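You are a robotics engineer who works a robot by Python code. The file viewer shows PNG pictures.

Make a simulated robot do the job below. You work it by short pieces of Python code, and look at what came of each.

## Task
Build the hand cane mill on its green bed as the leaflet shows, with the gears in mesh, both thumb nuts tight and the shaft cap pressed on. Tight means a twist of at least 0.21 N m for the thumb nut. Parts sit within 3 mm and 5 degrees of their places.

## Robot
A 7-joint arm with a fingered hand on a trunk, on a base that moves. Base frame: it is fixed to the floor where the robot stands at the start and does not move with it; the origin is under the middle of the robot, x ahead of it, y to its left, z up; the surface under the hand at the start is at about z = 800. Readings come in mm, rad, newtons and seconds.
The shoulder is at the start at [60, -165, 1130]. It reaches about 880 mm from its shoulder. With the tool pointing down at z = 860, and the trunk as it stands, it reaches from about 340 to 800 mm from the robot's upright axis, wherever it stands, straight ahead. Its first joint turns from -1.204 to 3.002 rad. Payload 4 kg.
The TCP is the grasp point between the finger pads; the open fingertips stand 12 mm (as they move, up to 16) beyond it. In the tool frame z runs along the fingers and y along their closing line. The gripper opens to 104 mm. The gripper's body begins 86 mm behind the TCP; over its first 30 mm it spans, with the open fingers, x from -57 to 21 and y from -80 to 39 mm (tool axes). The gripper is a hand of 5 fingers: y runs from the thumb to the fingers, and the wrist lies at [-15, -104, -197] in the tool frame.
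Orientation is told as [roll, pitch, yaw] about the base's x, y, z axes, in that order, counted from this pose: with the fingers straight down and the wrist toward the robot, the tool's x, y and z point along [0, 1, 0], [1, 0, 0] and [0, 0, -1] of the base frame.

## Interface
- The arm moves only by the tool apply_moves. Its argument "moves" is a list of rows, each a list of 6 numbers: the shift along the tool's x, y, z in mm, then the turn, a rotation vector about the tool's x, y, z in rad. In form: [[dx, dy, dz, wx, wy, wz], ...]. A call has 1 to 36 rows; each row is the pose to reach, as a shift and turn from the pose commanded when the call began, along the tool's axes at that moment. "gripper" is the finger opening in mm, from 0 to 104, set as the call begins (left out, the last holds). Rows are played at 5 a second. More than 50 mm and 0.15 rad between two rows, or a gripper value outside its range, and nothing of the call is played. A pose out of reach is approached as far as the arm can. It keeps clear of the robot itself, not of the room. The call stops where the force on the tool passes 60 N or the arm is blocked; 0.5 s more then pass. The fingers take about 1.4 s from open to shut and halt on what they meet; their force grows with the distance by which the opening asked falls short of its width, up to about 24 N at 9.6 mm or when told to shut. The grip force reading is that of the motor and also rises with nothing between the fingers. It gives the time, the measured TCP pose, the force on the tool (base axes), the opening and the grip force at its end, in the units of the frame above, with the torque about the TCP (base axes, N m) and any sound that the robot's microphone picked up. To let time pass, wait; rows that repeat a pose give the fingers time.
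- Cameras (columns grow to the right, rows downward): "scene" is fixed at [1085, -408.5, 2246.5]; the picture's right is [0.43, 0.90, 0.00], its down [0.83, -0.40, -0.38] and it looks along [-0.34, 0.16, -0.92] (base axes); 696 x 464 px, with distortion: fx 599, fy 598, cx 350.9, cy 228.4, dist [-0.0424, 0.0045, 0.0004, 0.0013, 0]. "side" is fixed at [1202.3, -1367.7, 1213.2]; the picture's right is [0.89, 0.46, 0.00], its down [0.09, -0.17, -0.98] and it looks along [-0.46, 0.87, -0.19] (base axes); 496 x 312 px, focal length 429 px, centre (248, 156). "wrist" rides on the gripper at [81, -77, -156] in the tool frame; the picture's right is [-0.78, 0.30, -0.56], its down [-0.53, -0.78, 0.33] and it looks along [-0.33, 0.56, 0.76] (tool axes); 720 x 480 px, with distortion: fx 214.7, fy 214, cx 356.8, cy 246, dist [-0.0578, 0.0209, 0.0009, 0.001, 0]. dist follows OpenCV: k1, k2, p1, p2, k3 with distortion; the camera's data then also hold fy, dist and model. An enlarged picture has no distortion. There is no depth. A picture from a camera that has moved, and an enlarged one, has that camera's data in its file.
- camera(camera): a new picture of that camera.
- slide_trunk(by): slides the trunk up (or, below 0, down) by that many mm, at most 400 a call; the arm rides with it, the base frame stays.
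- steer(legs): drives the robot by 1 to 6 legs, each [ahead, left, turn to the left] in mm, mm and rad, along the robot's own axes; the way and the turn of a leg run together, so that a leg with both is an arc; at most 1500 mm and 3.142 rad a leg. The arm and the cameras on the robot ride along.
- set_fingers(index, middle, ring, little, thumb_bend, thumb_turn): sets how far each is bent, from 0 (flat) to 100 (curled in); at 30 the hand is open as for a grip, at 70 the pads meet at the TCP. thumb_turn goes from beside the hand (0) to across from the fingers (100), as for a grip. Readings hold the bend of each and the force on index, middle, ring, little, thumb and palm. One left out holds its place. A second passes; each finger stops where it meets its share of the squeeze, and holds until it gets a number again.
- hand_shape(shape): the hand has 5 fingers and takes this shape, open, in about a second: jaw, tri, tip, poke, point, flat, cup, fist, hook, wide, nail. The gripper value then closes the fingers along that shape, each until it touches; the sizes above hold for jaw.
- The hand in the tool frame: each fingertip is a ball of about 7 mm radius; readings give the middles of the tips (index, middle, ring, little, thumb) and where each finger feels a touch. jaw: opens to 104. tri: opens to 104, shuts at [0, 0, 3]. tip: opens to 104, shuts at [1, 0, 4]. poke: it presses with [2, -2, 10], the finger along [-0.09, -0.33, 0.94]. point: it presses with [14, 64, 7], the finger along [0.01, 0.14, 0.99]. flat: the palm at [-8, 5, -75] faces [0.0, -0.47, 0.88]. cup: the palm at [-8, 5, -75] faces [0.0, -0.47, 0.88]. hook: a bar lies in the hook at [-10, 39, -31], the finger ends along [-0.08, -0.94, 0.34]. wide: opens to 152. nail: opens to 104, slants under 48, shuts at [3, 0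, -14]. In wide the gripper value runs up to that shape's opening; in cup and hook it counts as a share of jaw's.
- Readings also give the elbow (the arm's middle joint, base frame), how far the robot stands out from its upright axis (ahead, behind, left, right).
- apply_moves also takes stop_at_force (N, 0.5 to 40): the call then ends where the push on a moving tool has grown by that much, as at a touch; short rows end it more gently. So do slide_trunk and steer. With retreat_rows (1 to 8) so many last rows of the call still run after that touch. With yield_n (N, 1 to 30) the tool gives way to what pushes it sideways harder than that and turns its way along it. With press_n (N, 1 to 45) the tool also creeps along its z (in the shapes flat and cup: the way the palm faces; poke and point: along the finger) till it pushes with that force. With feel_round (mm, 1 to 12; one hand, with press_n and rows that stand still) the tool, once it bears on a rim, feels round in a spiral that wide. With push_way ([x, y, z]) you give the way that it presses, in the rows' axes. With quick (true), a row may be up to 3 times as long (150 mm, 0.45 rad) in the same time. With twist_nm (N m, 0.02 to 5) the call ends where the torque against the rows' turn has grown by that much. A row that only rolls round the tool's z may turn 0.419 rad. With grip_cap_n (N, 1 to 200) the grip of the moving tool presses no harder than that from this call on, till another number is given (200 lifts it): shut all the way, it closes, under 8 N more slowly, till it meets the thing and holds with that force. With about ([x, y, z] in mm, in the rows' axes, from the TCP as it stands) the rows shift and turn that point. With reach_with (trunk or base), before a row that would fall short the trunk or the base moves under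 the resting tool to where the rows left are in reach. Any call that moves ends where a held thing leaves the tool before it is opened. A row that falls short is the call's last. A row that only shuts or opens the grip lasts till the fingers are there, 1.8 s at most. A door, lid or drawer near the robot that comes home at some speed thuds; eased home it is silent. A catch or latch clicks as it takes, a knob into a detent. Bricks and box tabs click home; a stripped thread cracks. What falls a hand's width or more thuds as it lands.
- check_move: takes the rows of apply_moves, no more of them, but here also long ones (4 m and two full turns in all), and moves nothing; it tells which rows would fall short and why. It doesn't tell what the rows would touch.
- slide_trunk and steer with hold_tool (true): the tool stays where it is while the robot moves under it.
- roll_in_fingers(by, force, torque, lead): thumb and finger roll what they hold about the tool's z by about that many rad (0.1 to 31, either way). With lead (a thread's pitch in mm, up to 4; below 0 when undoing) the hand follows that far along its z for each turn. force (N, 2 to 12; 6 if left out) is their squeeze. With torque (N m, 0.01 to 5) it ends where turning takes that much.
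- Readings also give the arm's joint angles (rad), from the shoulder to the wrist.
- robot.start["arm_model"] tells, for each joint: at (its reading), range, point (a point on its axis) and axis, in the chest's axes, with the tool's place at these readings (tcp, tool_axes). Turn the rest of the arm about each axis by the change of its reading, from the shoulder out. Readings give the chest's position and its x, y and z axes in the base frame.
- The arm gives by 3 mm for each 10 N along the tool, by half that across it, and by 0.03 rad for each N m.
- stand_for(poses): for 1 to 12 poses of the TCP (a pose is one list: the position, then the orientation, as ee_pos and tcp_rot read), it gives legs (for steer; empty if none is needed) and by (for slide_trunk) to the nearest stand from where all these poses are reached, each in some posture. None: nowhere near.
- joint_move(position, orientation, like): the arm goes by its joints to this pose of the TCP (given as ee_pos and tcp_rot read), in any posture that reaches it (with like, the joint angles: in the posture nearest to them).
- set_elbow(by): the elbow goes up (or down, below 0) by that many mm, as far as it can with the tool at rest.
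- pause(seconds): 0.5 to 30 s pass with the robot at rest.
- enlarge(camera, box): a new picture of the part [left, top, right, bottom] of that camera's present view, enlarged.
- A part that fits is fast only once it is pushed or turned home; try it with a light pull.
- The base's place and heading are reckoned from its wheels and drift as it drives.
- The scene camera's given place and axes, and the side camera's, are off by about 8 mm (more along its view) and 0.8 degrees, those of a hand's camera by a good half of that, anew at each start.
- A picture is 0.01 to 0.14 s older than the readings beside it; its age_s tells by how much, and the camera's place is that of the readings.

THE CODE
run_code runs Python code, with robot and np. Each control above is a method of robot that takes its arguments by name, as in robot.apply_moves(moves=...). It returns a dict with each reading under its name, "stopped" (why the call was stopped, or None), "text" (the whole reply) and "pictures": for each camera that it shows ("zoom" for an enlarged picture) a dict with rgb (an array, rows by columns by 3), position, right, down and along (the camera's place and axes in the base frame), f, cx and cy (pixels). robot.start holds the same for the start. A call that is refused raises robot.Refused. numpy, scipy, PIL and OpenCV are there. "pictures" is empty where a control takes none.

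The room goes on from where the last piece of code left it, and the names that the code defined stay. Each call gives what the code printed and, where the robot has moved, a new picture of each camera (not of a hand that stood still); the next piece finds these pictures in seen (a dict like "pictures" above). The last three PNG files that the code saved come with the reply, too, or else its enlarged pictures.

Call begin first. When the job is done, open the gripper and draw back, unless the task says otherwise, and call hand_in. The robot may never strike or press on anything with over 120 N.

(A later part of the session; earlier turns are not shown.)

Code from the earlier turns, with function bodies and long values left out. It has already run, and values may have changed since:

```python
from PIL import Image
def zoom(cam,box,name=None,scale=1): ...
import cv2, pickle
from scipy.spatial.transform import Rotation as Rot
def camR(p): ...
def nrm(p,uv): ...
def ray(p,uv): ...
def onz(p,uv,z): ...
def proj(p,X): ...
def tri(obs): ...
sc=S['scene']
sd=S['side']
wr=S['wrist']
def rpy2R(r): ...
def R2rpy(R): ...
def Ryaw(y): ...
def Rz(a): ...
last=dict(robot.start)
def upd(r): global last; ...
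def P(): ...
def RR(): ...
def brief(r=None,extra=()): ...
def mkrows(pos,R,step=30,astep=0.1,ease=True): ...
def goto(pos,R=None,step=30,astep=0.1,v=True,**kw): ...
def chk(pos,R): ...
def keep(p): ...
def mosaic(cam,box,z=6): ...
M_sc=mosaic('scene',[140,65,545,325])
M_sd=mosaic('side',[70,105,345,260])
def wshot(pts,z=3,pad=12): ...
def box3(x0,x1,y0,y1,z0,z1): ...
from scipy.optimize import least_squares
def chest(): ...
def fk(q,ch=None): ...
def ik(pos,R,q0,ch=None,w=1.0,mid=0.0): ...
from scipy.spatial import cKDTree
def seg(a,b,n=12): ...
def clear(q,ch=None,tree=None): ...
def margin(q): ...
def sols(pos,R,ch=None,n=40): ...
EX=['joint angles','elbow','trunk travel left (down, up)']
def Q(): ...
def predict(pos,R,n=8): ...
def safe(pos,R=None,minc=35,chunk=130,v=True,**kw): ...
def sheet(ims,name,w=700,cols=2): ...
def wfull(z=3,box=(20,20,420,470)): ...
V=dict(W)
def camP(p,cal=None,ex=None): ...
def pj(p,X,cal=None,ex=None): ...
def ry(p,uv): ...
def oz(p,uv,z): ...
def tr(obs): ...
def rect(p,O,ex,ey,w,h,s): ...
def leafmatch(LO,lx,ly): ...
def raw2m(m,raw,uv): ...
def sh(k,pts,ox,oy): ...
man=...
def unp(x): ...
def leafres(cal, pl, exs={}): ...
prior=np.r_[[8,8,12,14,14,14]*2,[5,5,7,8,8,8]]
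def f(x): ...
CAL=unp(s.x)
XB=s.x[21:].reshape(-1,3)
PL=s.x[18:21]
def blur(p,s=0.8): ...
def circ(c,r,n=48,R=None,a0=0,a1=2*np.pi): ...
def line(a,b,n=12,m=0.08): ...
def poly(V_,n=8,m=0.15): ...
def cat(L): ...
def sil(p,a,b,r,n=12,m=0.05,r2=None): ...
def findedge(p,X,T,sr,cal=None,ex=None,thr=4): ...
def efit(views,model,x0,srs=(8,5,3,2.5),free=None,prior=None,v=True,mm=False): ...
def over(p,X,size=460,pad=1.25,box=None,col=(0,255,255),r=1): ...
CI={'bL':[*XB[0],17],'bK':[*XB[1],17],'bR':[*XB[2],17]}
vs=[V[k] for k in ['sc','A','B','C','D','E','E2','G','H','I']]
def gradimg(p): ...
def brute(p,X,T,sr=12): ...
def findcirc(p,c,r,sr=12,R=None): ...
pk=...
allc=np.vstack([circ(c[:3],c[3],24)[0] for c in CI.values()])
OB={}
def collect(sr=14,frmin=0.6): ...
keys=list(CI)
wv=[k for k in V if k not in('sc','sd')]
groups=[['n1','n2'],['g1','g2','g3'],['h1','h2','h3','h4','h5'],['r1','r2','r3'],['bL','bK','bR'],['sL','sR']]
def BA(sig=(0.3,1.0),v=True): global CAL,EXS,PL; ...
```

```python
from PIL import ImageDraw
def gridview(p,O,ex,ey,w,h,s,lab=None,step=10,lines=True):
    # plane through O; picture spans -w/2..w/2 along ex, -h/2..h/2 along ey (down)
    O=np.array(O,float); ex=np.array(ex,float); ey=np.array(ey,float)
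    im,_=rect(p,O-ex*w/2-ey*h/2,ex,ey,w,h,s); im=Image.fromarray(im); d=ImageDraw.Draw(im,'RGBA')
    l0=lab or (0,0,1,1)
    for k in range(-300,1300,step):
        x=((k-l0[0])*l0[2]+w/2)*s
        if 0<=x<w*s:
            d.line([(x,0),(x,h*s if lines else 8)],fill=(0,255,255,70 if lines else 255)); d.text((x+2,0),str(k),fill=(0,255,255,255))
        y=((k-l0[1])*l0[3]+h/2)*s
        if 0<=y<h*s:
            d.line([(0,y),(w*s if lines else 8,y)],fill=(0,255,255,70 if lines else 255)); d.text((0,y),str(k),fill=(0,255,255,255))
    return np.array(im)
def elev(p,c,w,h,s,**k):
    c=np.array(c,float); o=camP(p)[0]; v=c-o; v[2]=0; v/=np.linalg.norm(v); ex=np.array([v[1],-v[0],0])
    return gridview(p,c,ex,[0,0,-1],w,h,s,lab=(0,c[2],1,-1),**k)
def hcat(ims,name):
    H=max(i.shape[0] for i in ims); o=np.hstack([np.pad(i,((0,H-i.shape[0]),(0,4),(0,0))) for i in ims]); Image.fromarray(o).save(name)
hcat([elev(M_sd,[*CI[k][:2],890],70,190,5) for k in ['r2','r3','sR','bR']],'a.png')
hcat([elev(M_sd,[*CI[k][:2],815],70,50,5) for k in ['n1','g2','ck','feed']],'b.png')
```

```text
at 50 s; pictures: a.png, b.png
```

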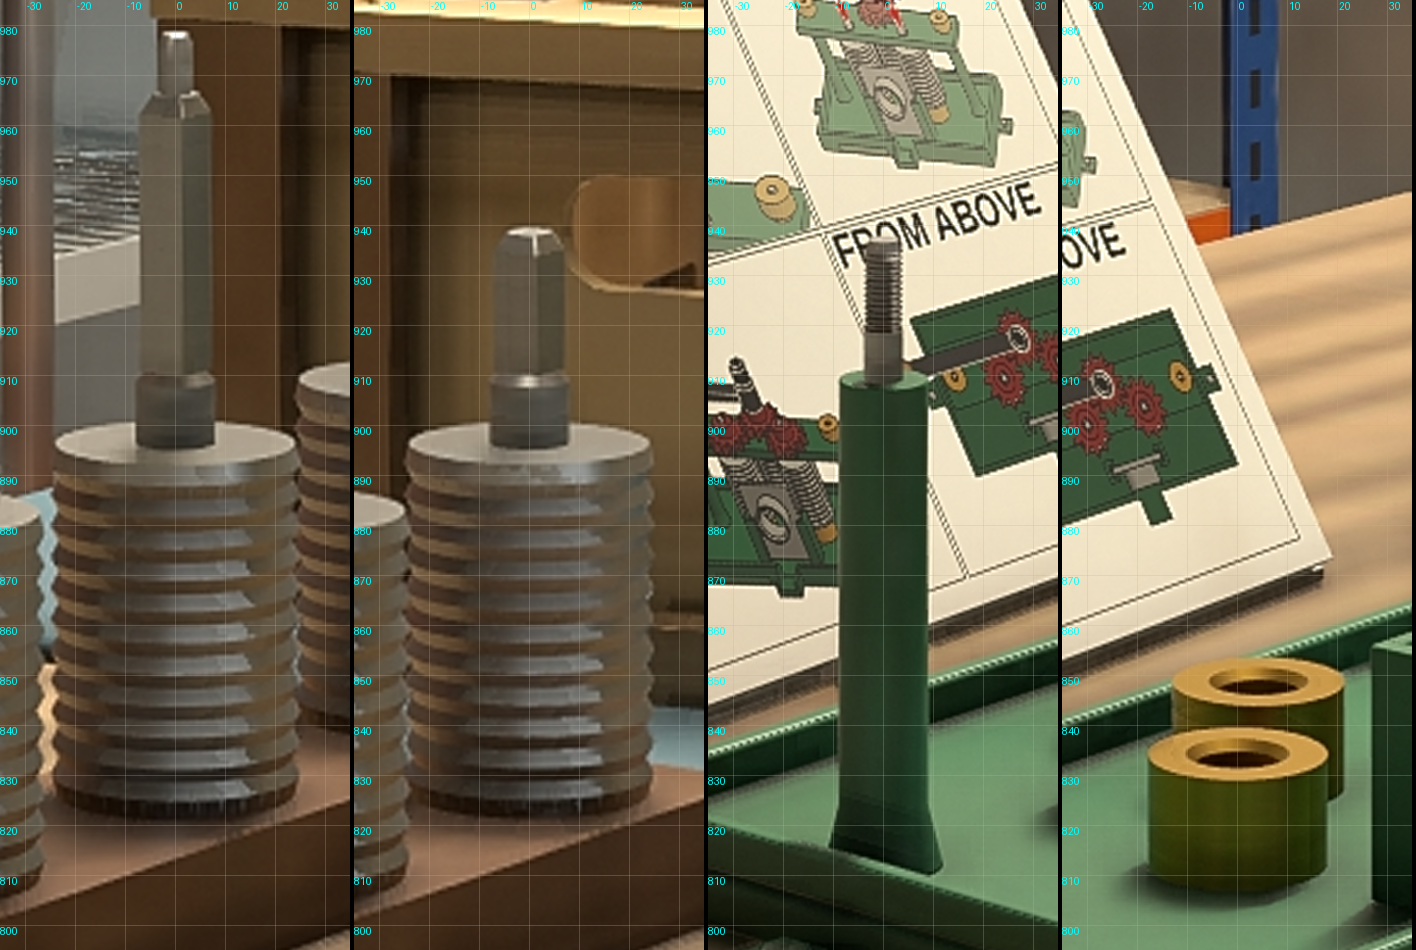

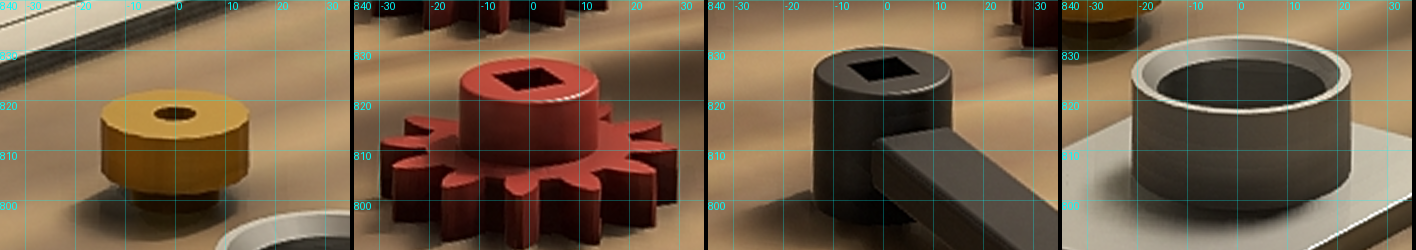

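```python
BO=np.r_[(CI['sL'][:2]+CI['sR'][:2])/2,0]; dv=CI['sL'][:2]-CI['sR'][:2]; BY=-np.arctan2(dv[0],dv[1]); print(BO,BY)
BU=np.array([np.cos(BY),np.sin(BY),0]); BV=np.array([-np.sin(BY),np.cos(BY),0]); EZ=np.array([0,0,1.])
def B(u,v,z): return BO+u*BU+v*BV+z*EZ
def toB(X): X=np.array(X,float); return np.array([(X-BO)@BU,(X-BO)@BV,X[2]])
def topv(p,c,w,h,s,**k):   # bed axes: right = v, down = u
    b=toB(c); return gridview(p,c,BV,BU,w,h,s,lab=(b[1],b[0],1,1),**k)
def gridview(p,O,ex,ey,w,h,s,lab=None,step=10,lines=True):
    O=np.array(O,float); ex=np.array(ex,float); ey=np.array(ey,float)
    im,_=rect(p,O-ex*w/2-ey*h/2,ex,ey,w,h,s); im=Image.fromarray(im); d=ImageDraw.Draw(im,'RGBA')
    l0=lab or (0,0,1,1)
    for k in range(-900,1400,step):
        x=((k-l0[0])*l0[2]+w/2)*s
        if 0<=x<w*s:
            d.line([(x,0),(x,h*s if lines else 8)],fill=(0,255,255,70 if lines else 255)); d.text((x+2,0),str(k),fill=(0,255,255,255))
        y=((k-l0[1])*l0[3]+h/2)*s
        if 0<=y<h*s:
            d.line([(0,y),(w*s if lines else 8,y)],fill=(0,255,255,70 if lines else 255)); d.text((0,y),str(k),fill=(0,255,255,255))
    return np.array(im)
for k in CI: print(k,toB(CI[k][:3]))
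X,e=tr([(M_sd,(1132,497)),(M_sc,raw2m(M_sc,sc,(337.3,255.6)))]); print(toB(X),e)
hcat([topv(M_sc,B(55,0,858),110,50,6),topv(V['D'],B(55,0,858),110,50,6)],'a.png')
hcat([topv(M_sc,[*CI['feed'][:2],806],130,110,5),topv(V['J'],[*CI['feed'][:2],806],130,110,5)],'b.png')
hcat([topv(M_sc,[*CI['r1'][:2],935],30,30,10,lines=False),topv(M_sc,[*CI['r2'][:2],962],30,30,10,lines=False),topv(M_sc,[*CI['r3'][:2],935],30,30,10,lines=False),topv(M_sc,CI['g3'][:3],40,40,10)],'c.png')
```

```text
[ 585.31 -182.72    0.  ] -0.20257976454284032
bL [ 14.9   42.32 834.39]
bK [-14.84  -0.27 834.38]
bR [ 14.99 -42.78 834.39]
n1 [ -27.47 -235.48  817.41]
n2 [ 93.12 326.39 817.4 ]
feed [  65.93 -282.33  825.16]
g1 [-309.29 -372.78  823.98]
g2 [-188.63 -431.46  823.97]
g3 [-124.08 -321.22  823.96]
ck [ -72.35 -424.7   825.97]
h1 [ 19.8  251.69 824.39]
h2 [ 34.53 317.09 824.4 ]
h3 [  4.69 359.64 824.4 ]
h4 [ 34.46 402.28 824.4 ]
h5 [ 19.62 467.68 824.4 ]
r1 [-120.1   271.44  896.49]
r2 [-120.19  359.44  896.48]
r3 [-120.35  447.47  896.49]
sL [  0.   107.82 936.93]
sR [   0.   -107.82  936.64]
[ 68.27 -29.01 861.15] [0.69 0.69]
at 50 s; pictures: a.png, b.png, c.png
```

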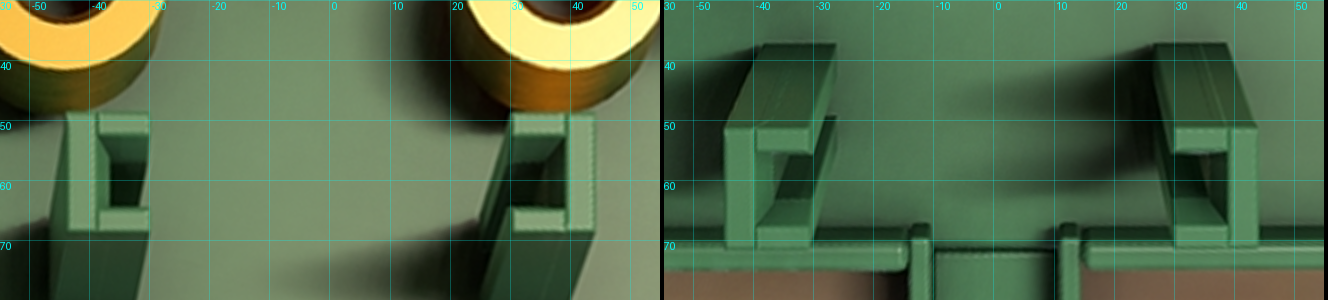

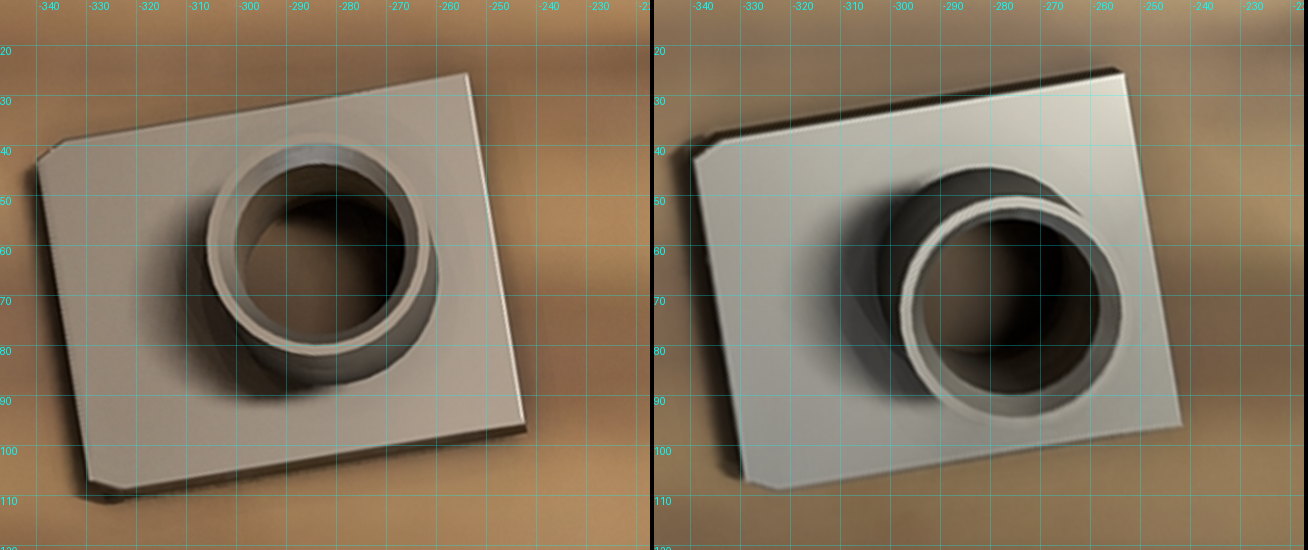

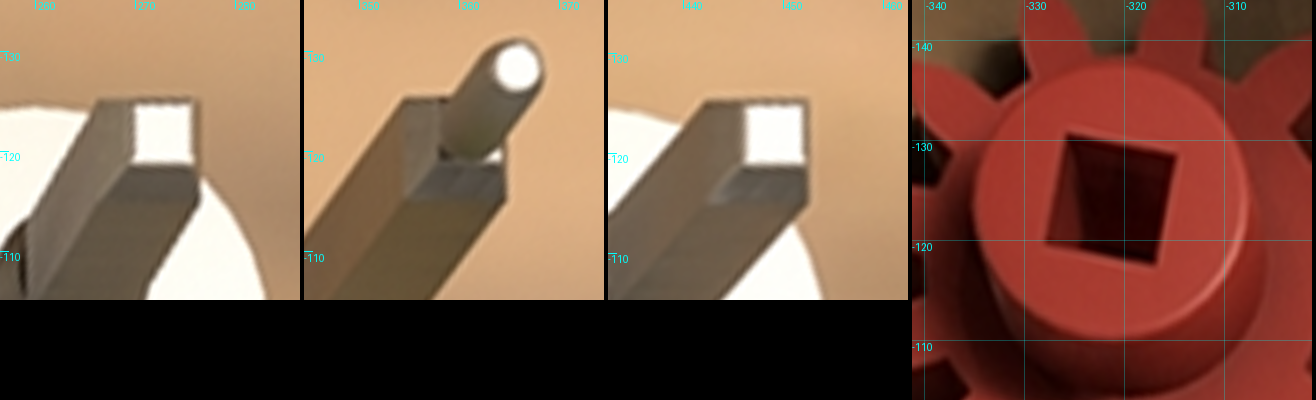

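```python
def rawcam(p,cam):
    q=dict(p); q['cam']=cam; return q
def ryraw(p,cam,uv):
    q=rawcam(p,cam); o,R=camP(q); d=R.T@nrm(p,np.array(uv)+0.5); return o,d/np.linalg.norm(d)
def ozraw(p,cam,uv,z):
    o,d=ryraw(p,cam,uv); return o+d*(z-o[2])/d[2]
for uv in [(113,146),(138,369),(571,264),(494,68)]: X=ozraw(sc,'scene',uv,800); print(X,toB(X))
L=[tr([(M_sd,a),(M_sc,raw2m(M_sc,sc,b))]) for a,b in [((347,90),(205,119)),((873,30),(380,71.5)),((1068,465),(395,176)),((582,644),(240,222))]]
print(L); LEAF=np.array([l[0] for l in L]); print([toB(l) for l in LEAF])
print('foot',oz(M_sd,(319,588),800),toB(oz(M_sd,(319,588),800)))
gl=np.array([LEAF[0]*(1-a)*(1-b)+LEAF[1]*a*(1-b)+LEAF[2]*a*b+LEAF[3]*(1-a)*b for a in np.linspace(0,1,30) for b in np.linspace(0,1,20)])
leafT=cKDTree(gl)
m1=mosaic('side',[60,0,240,312],2); m2=mosaic('scene',[200,0,432,154],3)
hcat([elev(m1,[0,0,750],700,1500,0.6,step=100),gridview(m2,[0,0,850],[0,1,0],[1,0,0],600,600,1.4,step=50)],'a.png')
```

```text
[  78.6 -634.4  800. ] [-405.47 -544.39  800.  ]
[ 682.11 -759.69  800.  ] [ 210.91 -545.69  800.  ]
[900.58 305.21 800.  ] [210.65 541.38 800.  ]
[301.53 436.49 800.  ] [-402.56  549.44  800.  ]
[(array([ 288.3 , -383.97, 1065.39]), array([0.27, 0.27])), (array([ 340.71,   30.56, 1064.71]), array([0.32, 0.32])), (array([488.  ,  15.44, 802.52]), array([1.86, 1.86])), (array([ 437.84, -403.96,  805.06]), array([0.03, 0.03]))]
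[array([-250.44, -256.89, 1065.39]), array([-282.52,  159.7 , 1064.71]), array([-135.2 ,  174.53,  802.52]), array([ -99.94, -246.39,  805.06])]
foot [ 247.19 -381.19  800.  ] [-291.28 -262.45  800.  ]
at 50 s; pictures: a.png
```

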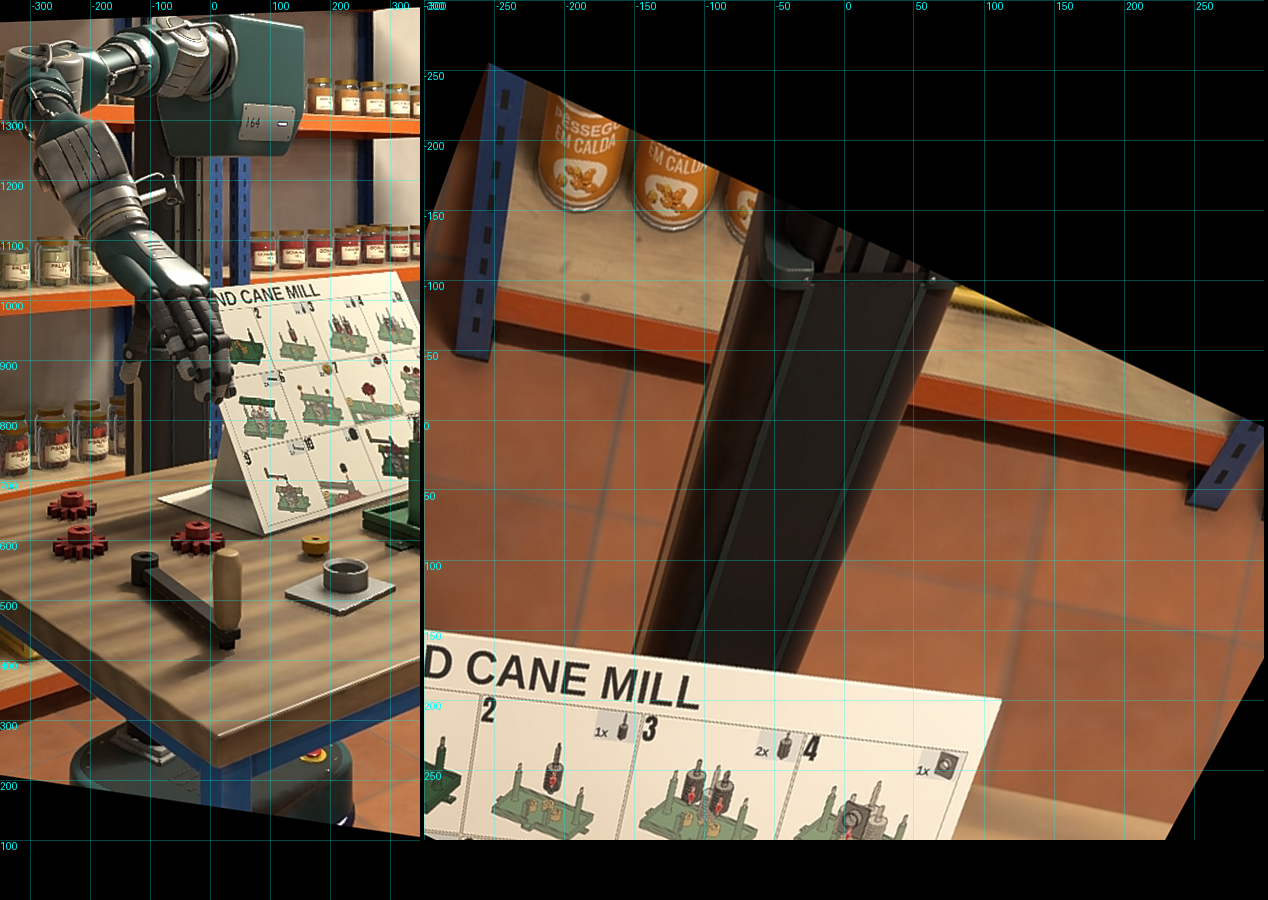

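```python
FIX=(np.eye(3),np.zeros(3))
def P(): return FIX[0]@np.array(last['ee_pos'],float)+FIX[1]
def RR(): return FIX[0]@rpy2R(last['tcp_rot'])
def chest(): return FIX[0]@np.array(last['chest position'],float)+FIX[1],FIX[0]@np.array(last['chest axes'],float).T
r=upd(robot.steer(legs=[[120,80,0]])); brief(extra=EX+['robot x, y, heading'])
safe([640,-330,1080],Ryaw(0.3))
```

```text
t 51.8 pos [639.1, -561.1, 1020.1] rot [-0.002, -0.004, -0.007] F [-0.6, -0.6, 0.4] T [-0.03, 0.03, -0.02] w 103.8 gf 0.1 stop None joint angles [0.831, 1.274, -1.089, 0.831, 2.021, -0.717, -0.744] elbow [270.8, -406.6, 1314.6] trunk travel left (down, up) [-884.0, 26.0] robot x, y, heading [119.3, 79.2, -0.003]
at [640.8, -328.7, 1079.1] [-0.003, 0.0, 0.301] F [0.2, -0.1, -0.1] clear 214 margin 0.84 elbow [236.3, -420.7, 1350.4] chest z 1389.8
at 56 s; pictures: scene, wrist, side
```

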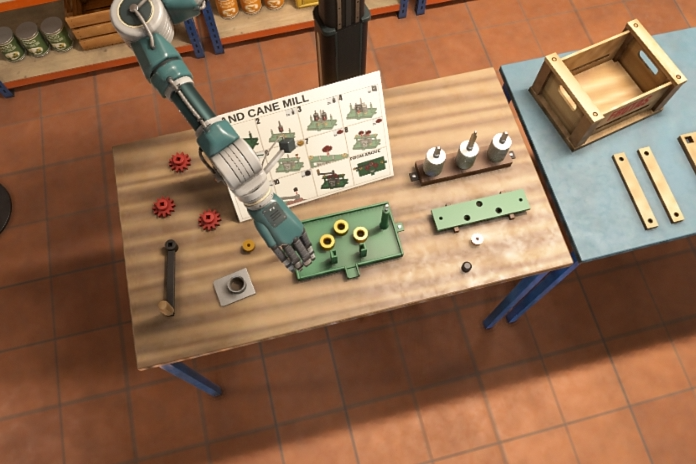

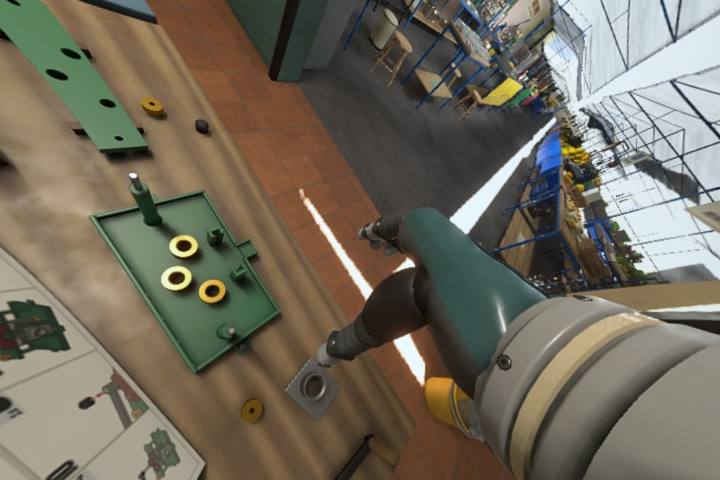

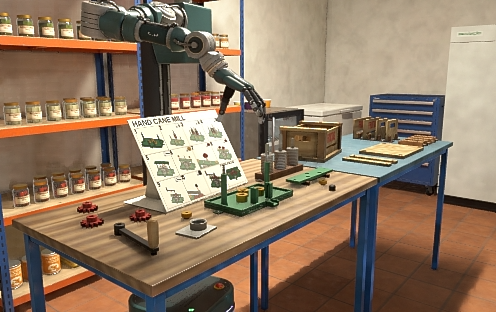

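```python
def wfull(z=3,box=(20,20,420,470)):
    m=mosaic('wrist',list(box),z); m['tcp']=P(); m['R']=RR(); m['fix']=FIX; m['q']=Q(); return m
def wshot(pts,z=4,pad=10):
    # box from the present pose and the known mount
    o=P()+RR()@CAMT; Rc=CAMR@RR().T
    q={'position':o,'right':Rc[0],'down':Rc[1],'along':Rc[2],'f':wr['f'],'fy':wr['fy'],'cx':wr['cx'],'cy':wr['cy'],'dist':wr['dist']}
    uv=proj(q,pts); lo=np.maximum(uv.min(0)-pad,0); hi=np.minimum(uv.max(0)+pad,[720,480])
    return wfull(z,(lo[0],lo[1],hi[0],hi[1]))
o_,R_=camP(V['B']); CAMT=V['B']['R'].T@(o_-V['B']['tcp']); CAMR=R_@V['B']['R']; print(CAMT,CAMR)
def reloc(views,ks,sr=16,apply=True):
    global FIX
    ob=[]
    for p in views:
        for k in ks:
            c=CI[k]; fc=findcirc(p,c[:3],c[3],sr)
            if fc is not None and fc[1]>0.6 and abs(fc[2])<1.3: ob.append((p,k,fc[0]))
    C0=np.array([585,-180,0.])
    def T(x): R=Rz(x[2]/1000); return R,C0-R@C0+np.array([x[0],x[1],x[3]])
    def f(x):
        R,t=T(x); return np.r_[np.concatenate([pj(p,R.T@(CI[k][:3]-t))[0]-uv for p,k,uv in ob]),x[3]/0.5]
    s=least_squares(f,np.zeros(4),loss='cauchy',f_scale=1.5)
    print('reloc dx dy dth(mrad) dz',s.x,[(k,round(float(np.hypot(*s.fun[2*i:2*i+2])),1)) for i,(p,k,uv) in enumerate(ob)])
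    if apply:
        R,t=T(s.x); FIX=(R@FIX[0],R@FIX[1]+t)
        for p in views: p['fix']=FIX
    return s.x
L1=wfull()
safe([650,-120,1060],Ryaw(0.9)); L2=wfull()
safe([620,130,1080],Ryaw(0.2)); L3=wfull()
reloc([L1,L2,L3],[k for k in CI if k not in('sL','sR','feed')])
for l in (L1,L2,L3): reloc([l],[k for k in CI if k not in('sL','sR','feed')],sr=6,apply=False)
```

```text
[  83.05  -76.63 -160.91] [[-0.78  0.3  -0.55]
 [-0.54 -0.78  0.33]
 [-0.33  0.55  0.77]]
at [648.4, -120.3, 1059.5] [0.003, 0.001, 0.907] F [0.2, -0.4, 0.7] clear 170 margin 0.75 elbow [324.7, -379.2, 1299.4] chest z 1391.1
at [620.1, 128.9, 1081.1] [-0.004, 0.004, 0.196] F [0.1, -0.6, -0.4] clear 140 margin 0.47 elbow [447.0, -208.4, 1217.7] chest z 1388.7
reloc dx dy dth(mrad) dz [0.36 0.83 0.49 0.18] [('bL', 0.8), ('bK', 0.9), ('bR', 1.0), ('n1', 1.1), ('n2', 0.6), ('h1', 0.6), ('h2', 0.5), ('h3', 0.5), ('h4', 0.5), ('bL', 0.7), ('bK', 0.9), ('bR', 1.0), ('n2', 0.2), ('h1', 0.1), ('h2', 0.2), ('h3', 0.3), ('h4', 0.3), ('h5', 0.5), ('r1', 0.2), ('r2', 0.4), ('r3', 0.9), ('bL', 1.4), ('bK', 1.8), ('bR', 1.8), ('n2', 0.4), ('h1', 0.3), ('h2', 0.4), ('h3', 0.7), ('h4', 0.8), ('h5', 1.2), ('r1', 1.9), ('r2', 2.1), ('r3', 2.6)]
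reloc dx dy dth(mrad) dz [ 0.11  0.47  0.02 -0.16] [('bL', 0.0), ('bK', 0.1), ('bR', 0.2), ('n1', 0.1), ('n2', 0.1), ('h1', 0.1), ('h2', 0.1), ('h3', 0.1), ('h4', 0.1)]
reloc dx dy dth(mrad) dz [-0.37  0.07 -1.4  -0.16] [('bL', 0.1), ('bK', 0.1), ('bR', 0.0), ('n2', 0.1), ('h1', 0.1), ('h2', 0.0), ('h3', 0.1), ('h4', 0.1), ('h5', 0.1), ('r1', 0.2), ('r2', 0.2), ('r3', 0.3)]
reloc dx dy dth(mrad) dz [ 1.06 -0.71  2.54 -0.77] [('bL', 0.2), ('bK', 0.3), ('bR', 0.3), ('n2', 0.3), ('h1', 0.2), ('h2', 0.2), ('h3', 0.1), ('h4', 0.2), ('h5', 0.2), ('r1', 0.2), ('r2', 0.3), ('r3', 0.2)]
at 64 s; pictures: scene, wrist, side, 209_zoom.png, 210_zoom.png, 211_zoom.png
```

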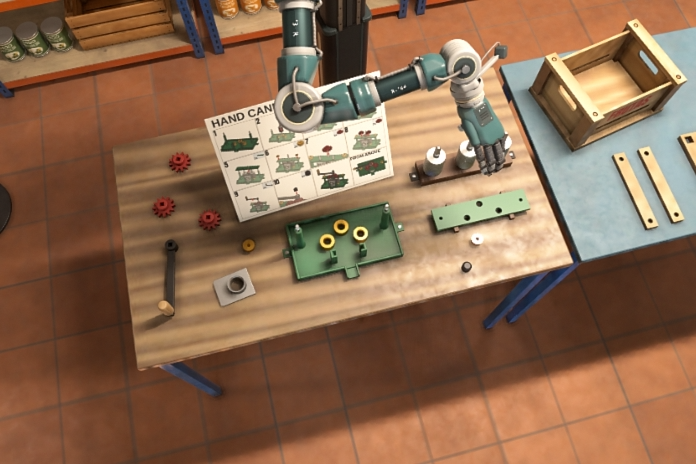

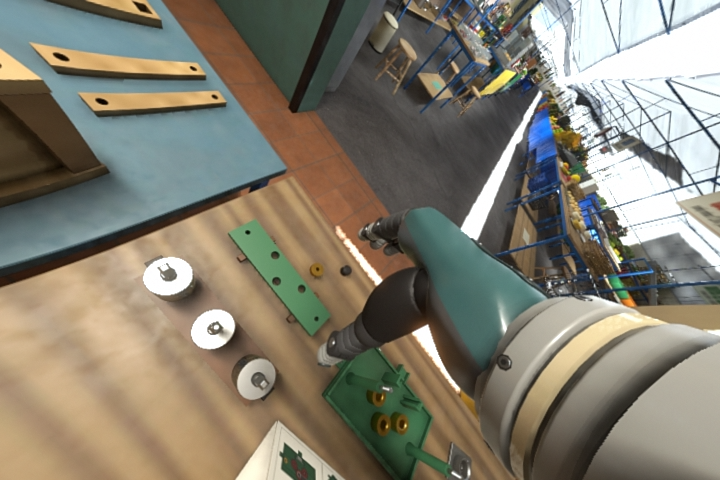

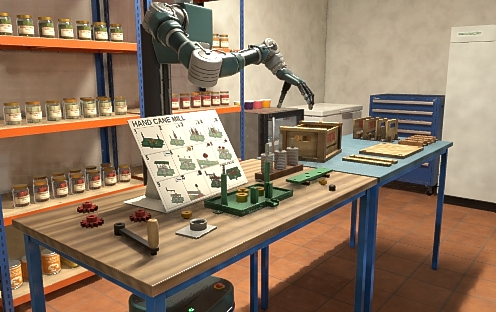

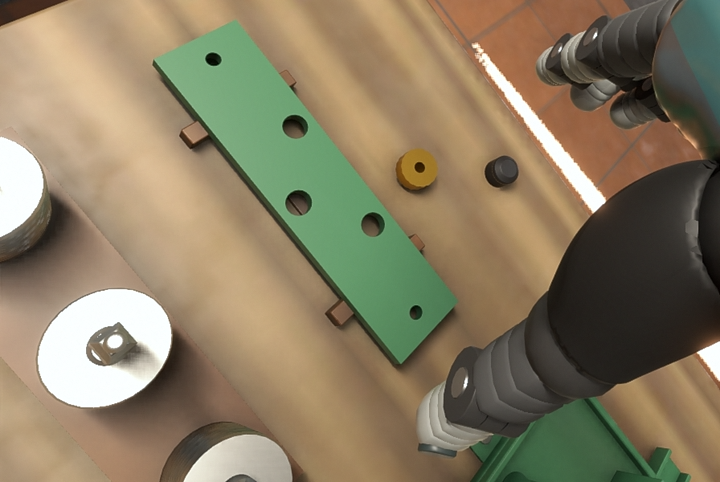

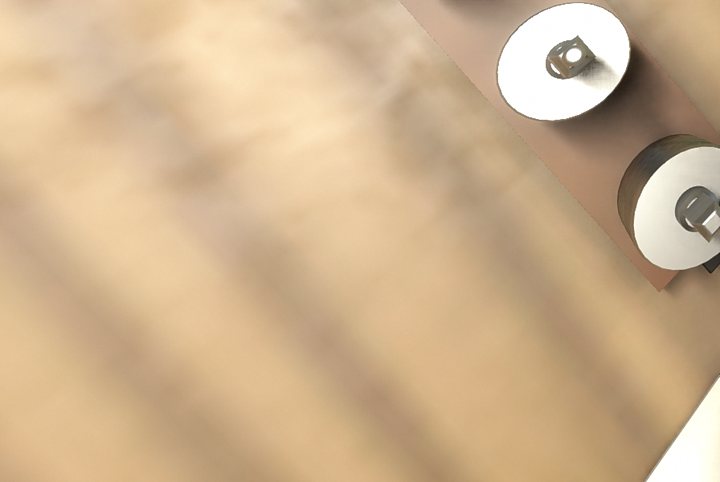

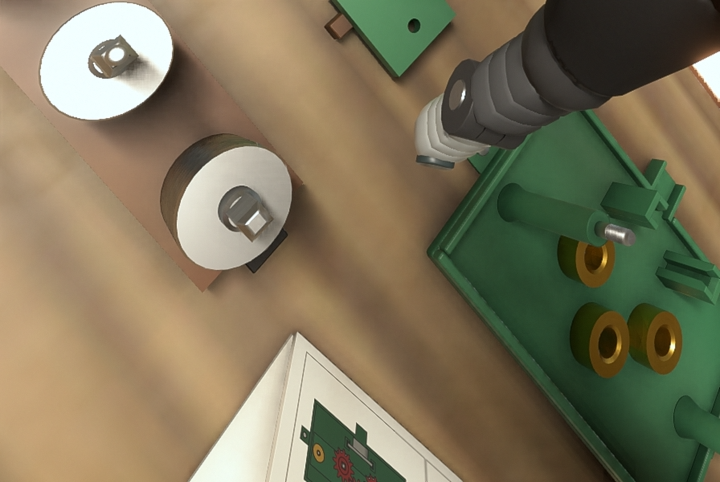

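```python
def nopic(): Image.new('RGB',(8,8)).save('z.png')
def grip(w,n=1,**kw):
    return upd(robot.apply_moves(moves=[[0,0,0,0,0,0]]*n,gripper=float(w),**kw))
r=upd(robot.set_elbow(by=90)); brief(extra=EX)
ims=[]
for shp in ['tri','tip','nail','jaw']:
    upd(robot.hand_shape(shape=shp))
    for w in (70,50,28,10):
        r=grip(w,2); print(shp,w,r['width'],r['fingertips'],r['bend'])
        if w==28:
            ims.append(over(mosaic('side',[255,60,340,115],6),np.array([P()+RR()@np.array(t) for t in r['fingertips']]),460,box=box3(P()[0]-45,P()[0]+45,P()[1]-45,P()[1]+45,P()[2]-15,P()[2]+60),pad=1,r=2))
            ims.append(over(wshot([P()+RR()@np.array(t) for t in box3(-40,20,-30,30,-40,10)],3),np.array([P()+RR()@np.array(t) for t in r['fingertips']]),460,box=np.array([P()+RR()@np.array(t) for t in box3(-40,20,-30,30,-40,10)]),pad=1,r=2))
sheet(ims,'a.png',350,4)
```

```text
t 64.7 pos [620.6, 129.3, 1081.6] rot [-0.003, 0.001, 0.198] F [-0.9, -0.7, -0.5] T [0.03, 0.0, 0.01] w 103.8 gf 0.1 stop None joint angles [1.328, 0.461, -1.646, 1.965, 0.656, -1.361, 1.421] elbow [482.0, -219.3, 1310.7] trunk travel left (down, up) [-884.0, 26.0]
tri 70 72.1 [[8.9, 42.1, 5.0], [-8.5, 41.8, 4.1], [-24.6, -6.7, -56.1], [-36.1, -8.0, -60.0], [-0.5, -43.3, 2.8]] [43.0, 43.0, 95.0, 96.0, 42.0, 99.0]
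tri 50 47.0 [[8.5, 30.9, 3.8], [-9.2, 30.2, 3.2], [-24.7, -7.3, -56.0], [-36.3, -8.0, -61.9], [0.5, -30.0, 2.4]] [52.0, 53.0, 96.0, 97.0, 53.0, 100.0]
tri 28 28.3 [[8.1, 20.6, 4.6], [-9.4, 20.5, 3.8], [-25.4, -6.4, -53.6], [-35.7, -8.3, -61.1], [-0.2, -21.7, 3.4]] [60.0, 59.0, 95.0, 96.0, 59.0, 100.0]
tri 10 11.9 [[8.8, 9.3, 3.9], [-9.1, 10.0, 3.2], [-25.0, -6.8, -55.8], [-37.1, -7.3, -61.9], [-0.3, -11.7, 2.8]] [68.0, 68.0, 95.0, 96.0, 65.0, 100.0]
tip 70 71.0 [[0.1, 41.8, 4.1], [-9.0, -3.0, -46.7], [-24.9, -6.6, -55.0], [-36.4, -7.5, -62.2], [-0.3, -42.9, 3.5]] [42.0, 93.0, 95.0, 96.0, 42.0, 100.0]
tip 50 49.0 [[-0.6, 31.8, 3.4], [-9.1, -3.8, -46.4], [-24.9, -6.6, -55.0], [-36.4, -7.5, -62.2], [0.1, -33.3, 2.9]] [51.0, 93.0, 95.0, 96.0, 51.0, 100.0]
tip 28 27.7 [[0.0, 20.6, 4.1], [-9.1, -3.8, -46.4], [-24.9, -6.6, -55.0], [-36.4, -7.5, -62.2], [0.1, -21.5, 3.0]] [59.0, 93.0, 95.0, 96.0, 59.0, 100.0]
tip 10 8.6 [[1.1, 12.1, 4.1], [-9.1, -3.8, -46.4], [-24.9, -6.6, -55.0], [-36.4, -7.5, -62.2], [0.3, -12.6, 3.1]] [66.0, 93.0, 95.0, 96.0, 67.0, 100.0]
nail 70 70.6 [[-0.3, 41.3, 3.3], [-9.1, -3.8, -46.4], [-24.9, -6.6, -55.0], [-36.4, -7.5, -62.2], [-0.5, -42.4, 1.8]] [44.0, 93.0, 95.0, 96.0, 44.0, 100.0]
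nail 50 50.7 [[0.8, 30.4, -12.4], [-9.4, -4.1, -48.4], [-25.3, -6.9, -56.1], [-37.4, -8.2, -62.3], [0.8, -30.7, -12.8]] [60.0, 93.0, 96.0, 97.0, 39.0, 100.0]
nail 28 27.5 [[1.9, 21.2, -13.4], [-9.4, -3.6, -46.2], [-24.9, -7.0, -55.6], [-36.8, -7.5, -60.7], [1.7, -22.4, -14.5]] [71.0, 93.0, 95.0, 96.0, 50.0, 100.0]
nail 10 10.4 [[3.2, 11.7, -14.1], [-9.4, -3.6, -46.2], [-25.6, -6.4, -55.8], [-36.7, -8.2, -62.5], [2.7, -13.0, -15.2]] [74.0, 93.0, 95.0, 96.0, 50.0, 100.0]
jaw 70 71.3 [[6.2, 42.0, 3.7], [-11.0, 42.7, 4.3], [-26.7, 42.8, 0.2], [-43.0, 44.4, -13.4], [0.4, -43.5, 3.2]] [43.0, 43.0, 43.0, 43.0, 43.0, 99.0]
jaw 50 50.6 [[6.0, 33.2, 4.2], [-11.1, 32.0, 4.1], [-27.0, 32.4, 0.0], [-43.3, 34.9, -12.3], [-0.1, -31.4, 2.1]] [50.0, 51.0, 50.0, 51.0, 51.0, 100.0]
jaw 28 29.0 [[5.2, 20.9, 4.0], [-10.5, 20.2, 4.4], [-26.7, 21.7, 0.0], [-42.1, 25.0, -11.3], [0.2, -21.4, 3.0]] [60.0, 59.0, 59.0, 59.0, 59.0, 100.0]
jaw 10 9.2 [[6.4, 10.5, 3.6], [-11.1, 12.9, 4.4], [-26.1, 13.3, -0.6], [-41.9, 15.0, -11.6], [-0.2, -11.6, 2.4]] [67.0, 67.0, 66.0, 66.0, 67.0, 100.0]
at 92 s; pictures: scene, wrist, side, a.png
```

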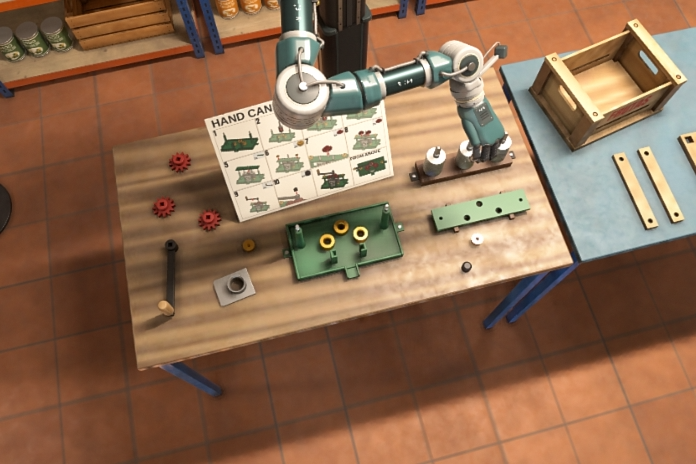

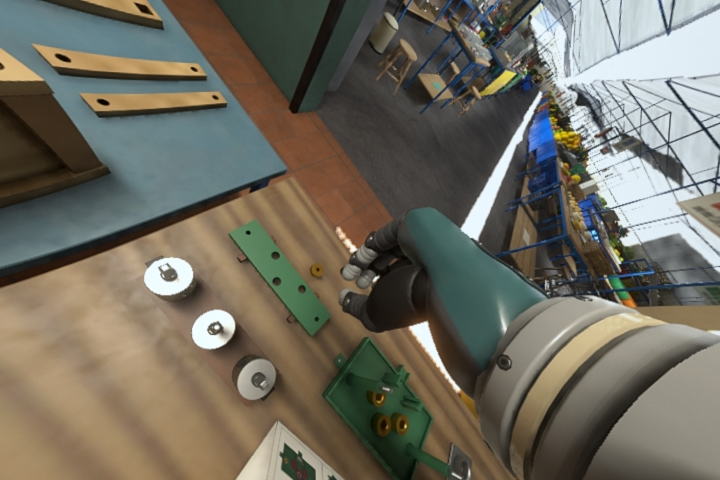

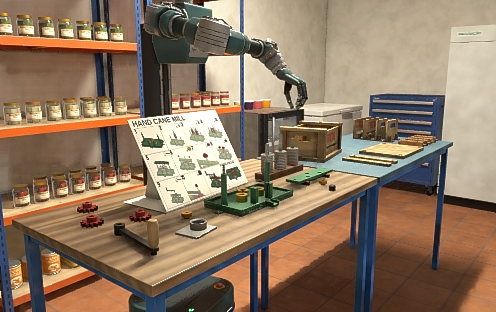

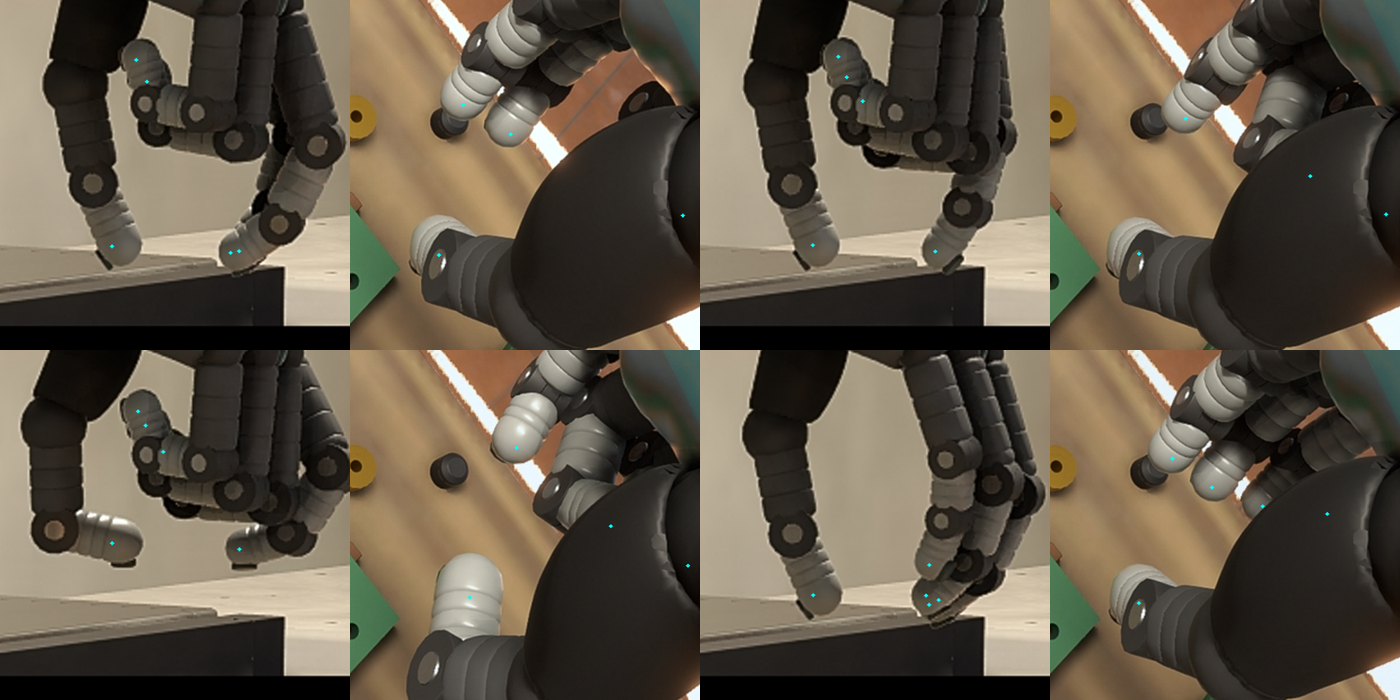

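```python
def err(pos,R): return np.array(pos)-P(),Rot.from_matrix(R@RR().T).as_rotvec()
def fine(pos,R=None,tol=0.35,atol=0.004,n=4,v=True,**kw):
    if R is None: R=RR()
    for i in range(n):
        d,w=err(pos,R)
        if np.linalg.norm(d)<tol and np.linalg.norm(w)<atol: break
        r=goto(pos,R,step=12,astep=0.06,v=False,**kw)
        if r['stopped']: break
    d,w=err(pos,R)
    if v: print('fine',P().round(1),'err',d.round(1),(w*1000).round(),'F',last['force'],'n',i)
upd(robot.hand_shape(shape='tri')); grip(40)
Rg=Ryaw(BY)
print(predict([*CI['r2'][:2],952],Rg))
safe([*CI['r2'][:2],1030],Rg); r=upd(robot.set_elbow(by=40)); brief(extra=EX)
print(predict([*CI['r2'][:2],952],Rg))
fine([*CI['r2'][:2],1005],Rg)
m=wshot(box3(480,600,60,320,880,990),3); reloc([m],['r1','r2','r3','h1','h2','h3','h4','h5','n2'],sr=8,apply=False)
nopic()
```

```text
(np.float64(103.36876603956392), np.float64(0.33329386985545084), np.float64(8.938976139479687e-05), array([ 1.01,  0.13, -1.77,  1.76,  0.36, -1.67,  1.94]))
at [541.4, 194.2, 1029.0] [0.003, -0.005, -0.199] F [-0.1, -0.3, -0.3] clear 153 margin 0.20 elbow [484.5, -115.3, 1242.1] chest z 1389.2
t 97.4 pos [541.4, 194.6, 1028.7] rot [0.001, -0.005, -0.199] F [-0.1, 0.0, 0.0] T [0.01, 0.01, -0.03] w 40.7 gf 0.2 stop None joint angles [1.272, 0.115, -1.82, 1.911, 0.614, -1.728, 2.061] elbow [502.4, -104.2, 1283.1] trunk travel left (down, up) [-884.0, 26.0]
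(np.float64(121.03336666769636), np.float64(0.29444143312957616), np.float64(1.4796192231497886e-05), array([ 1.16,  0.1 , -1.93,  1.77,  0.5 , -1.61,  2.09]))
fine [ 539.2  193.7 1004.8] err [ 0.7 -0.2  0.2] [ 3. -3.  4.] F [0.1, -0.9, -0.7] n 3
reloc dx dy dth(mrad) dz [ 1.04  0.45  1.17 -0.14] [('r2', 0.2), ('r3', 0.2), ('h2', 0.3), ('h3', 0.2), ('h4', 0.2), ('h5', 0.1), ('n2', 0.2)]
at 100 s; pictures: scene, wrist, side, z.png
```

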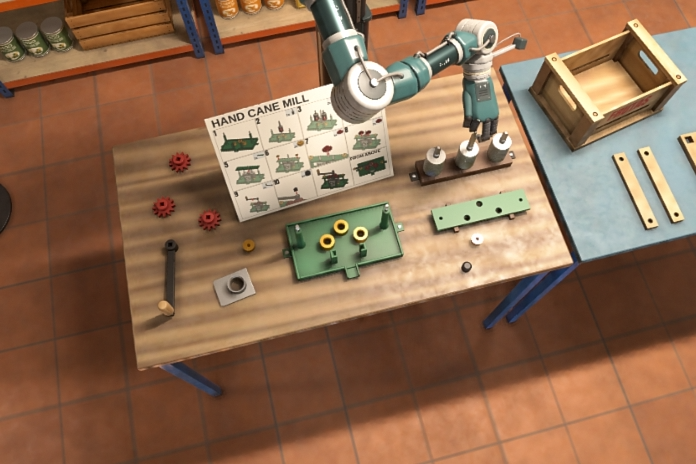

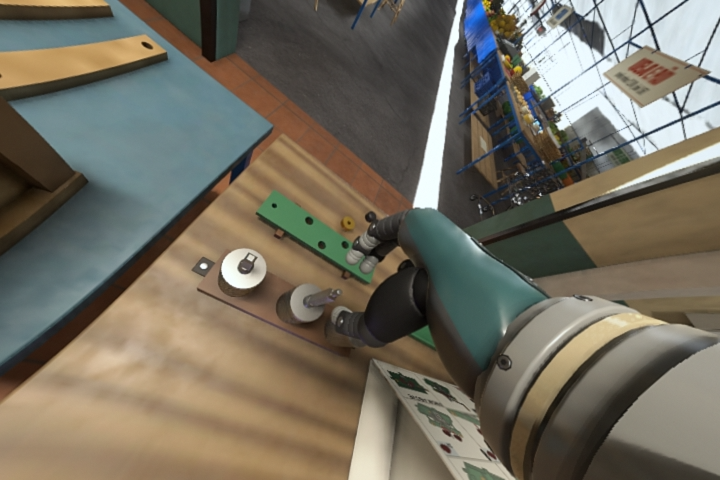

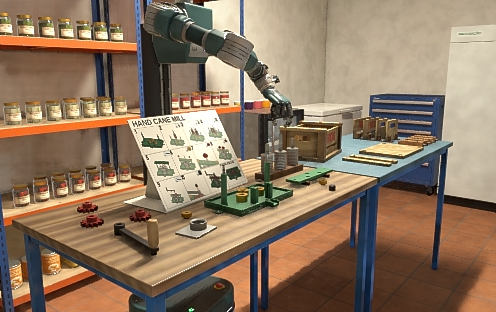

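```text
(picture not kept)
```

```python
def fshot(cam,pts,z=6,pad=3):
    p={'scene':sc,'side':sd}[cam]; o,R=camP(rawcam(p,cam)); q=dict(p); q.update(position=o,right=R[0],down=R[1],along=R[2])
    uv=proj(q,pts); lo=uv.min(0)-pad; hi=uv.max(0)+pad
    return mosaic(cam,[lo[0],lo[1],hi[0],hi[1]],z)
def around(c,h=40,z0=None,z1=None):
    return np.array(box3(c[0]-h,c[0]+h,c[1]-h,c[1]+h,c[2]-h if z0 is None else z0,c[2]+h if z1 is None else z1))
def tips(): return np.array([P()+RR()@np.array(t) for t in last['fingertips']])
def look(c,h=40,z0=None,z1=None,X=None,name='a.png',size=460,wz=4):
    bx=around(c,h,z0,z1); ps=[fshot('scene',bx),fshot('side',bx),wshot(bx,wz)]
    if name: show(ps,bx,X,name,size)
    return ps
def show(ps,bx,X=None,name='a.png',size=460):
    hcat([over(p,(np.array([[0,0,-1e5]]) if X is None else (X(p) if callable(X) else X)),size,1.0,box=bx) for p in ps],name)
def down(z,step=4,f=4,xy=None,R=None,**kw):
    p=P(); t=np.array([*(p[:2] if xy is None else xy),z])
    return goto(t,R,step=step,stop_at_force=f,**kw)
down(953,xy=CI['r2'][:2]-[0.5,0.3],R=Rg); fine([*(CI['r2'][:2]-[0.5,0.3]),952],Rg,n=2)
ps=look([*CI['r2'][:2],945],40,X=tips())
```

```text
t 103.9 pos [540.7, 192.7, 952.1] rot [0.001, 0.001, -0.202] F [-0.1, -0.6, -0.6] T [0.04, -0.02, -0.01] w 40.7 gf 0.0 stop None
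fine [538.6 192.8 951.5] err [0.8 0.4 0.5] [-1. -1. -1.] F [0.7, 0.1, 0.6] n 1
at 105 s; pictures: scene, wrist, side, a.png
```

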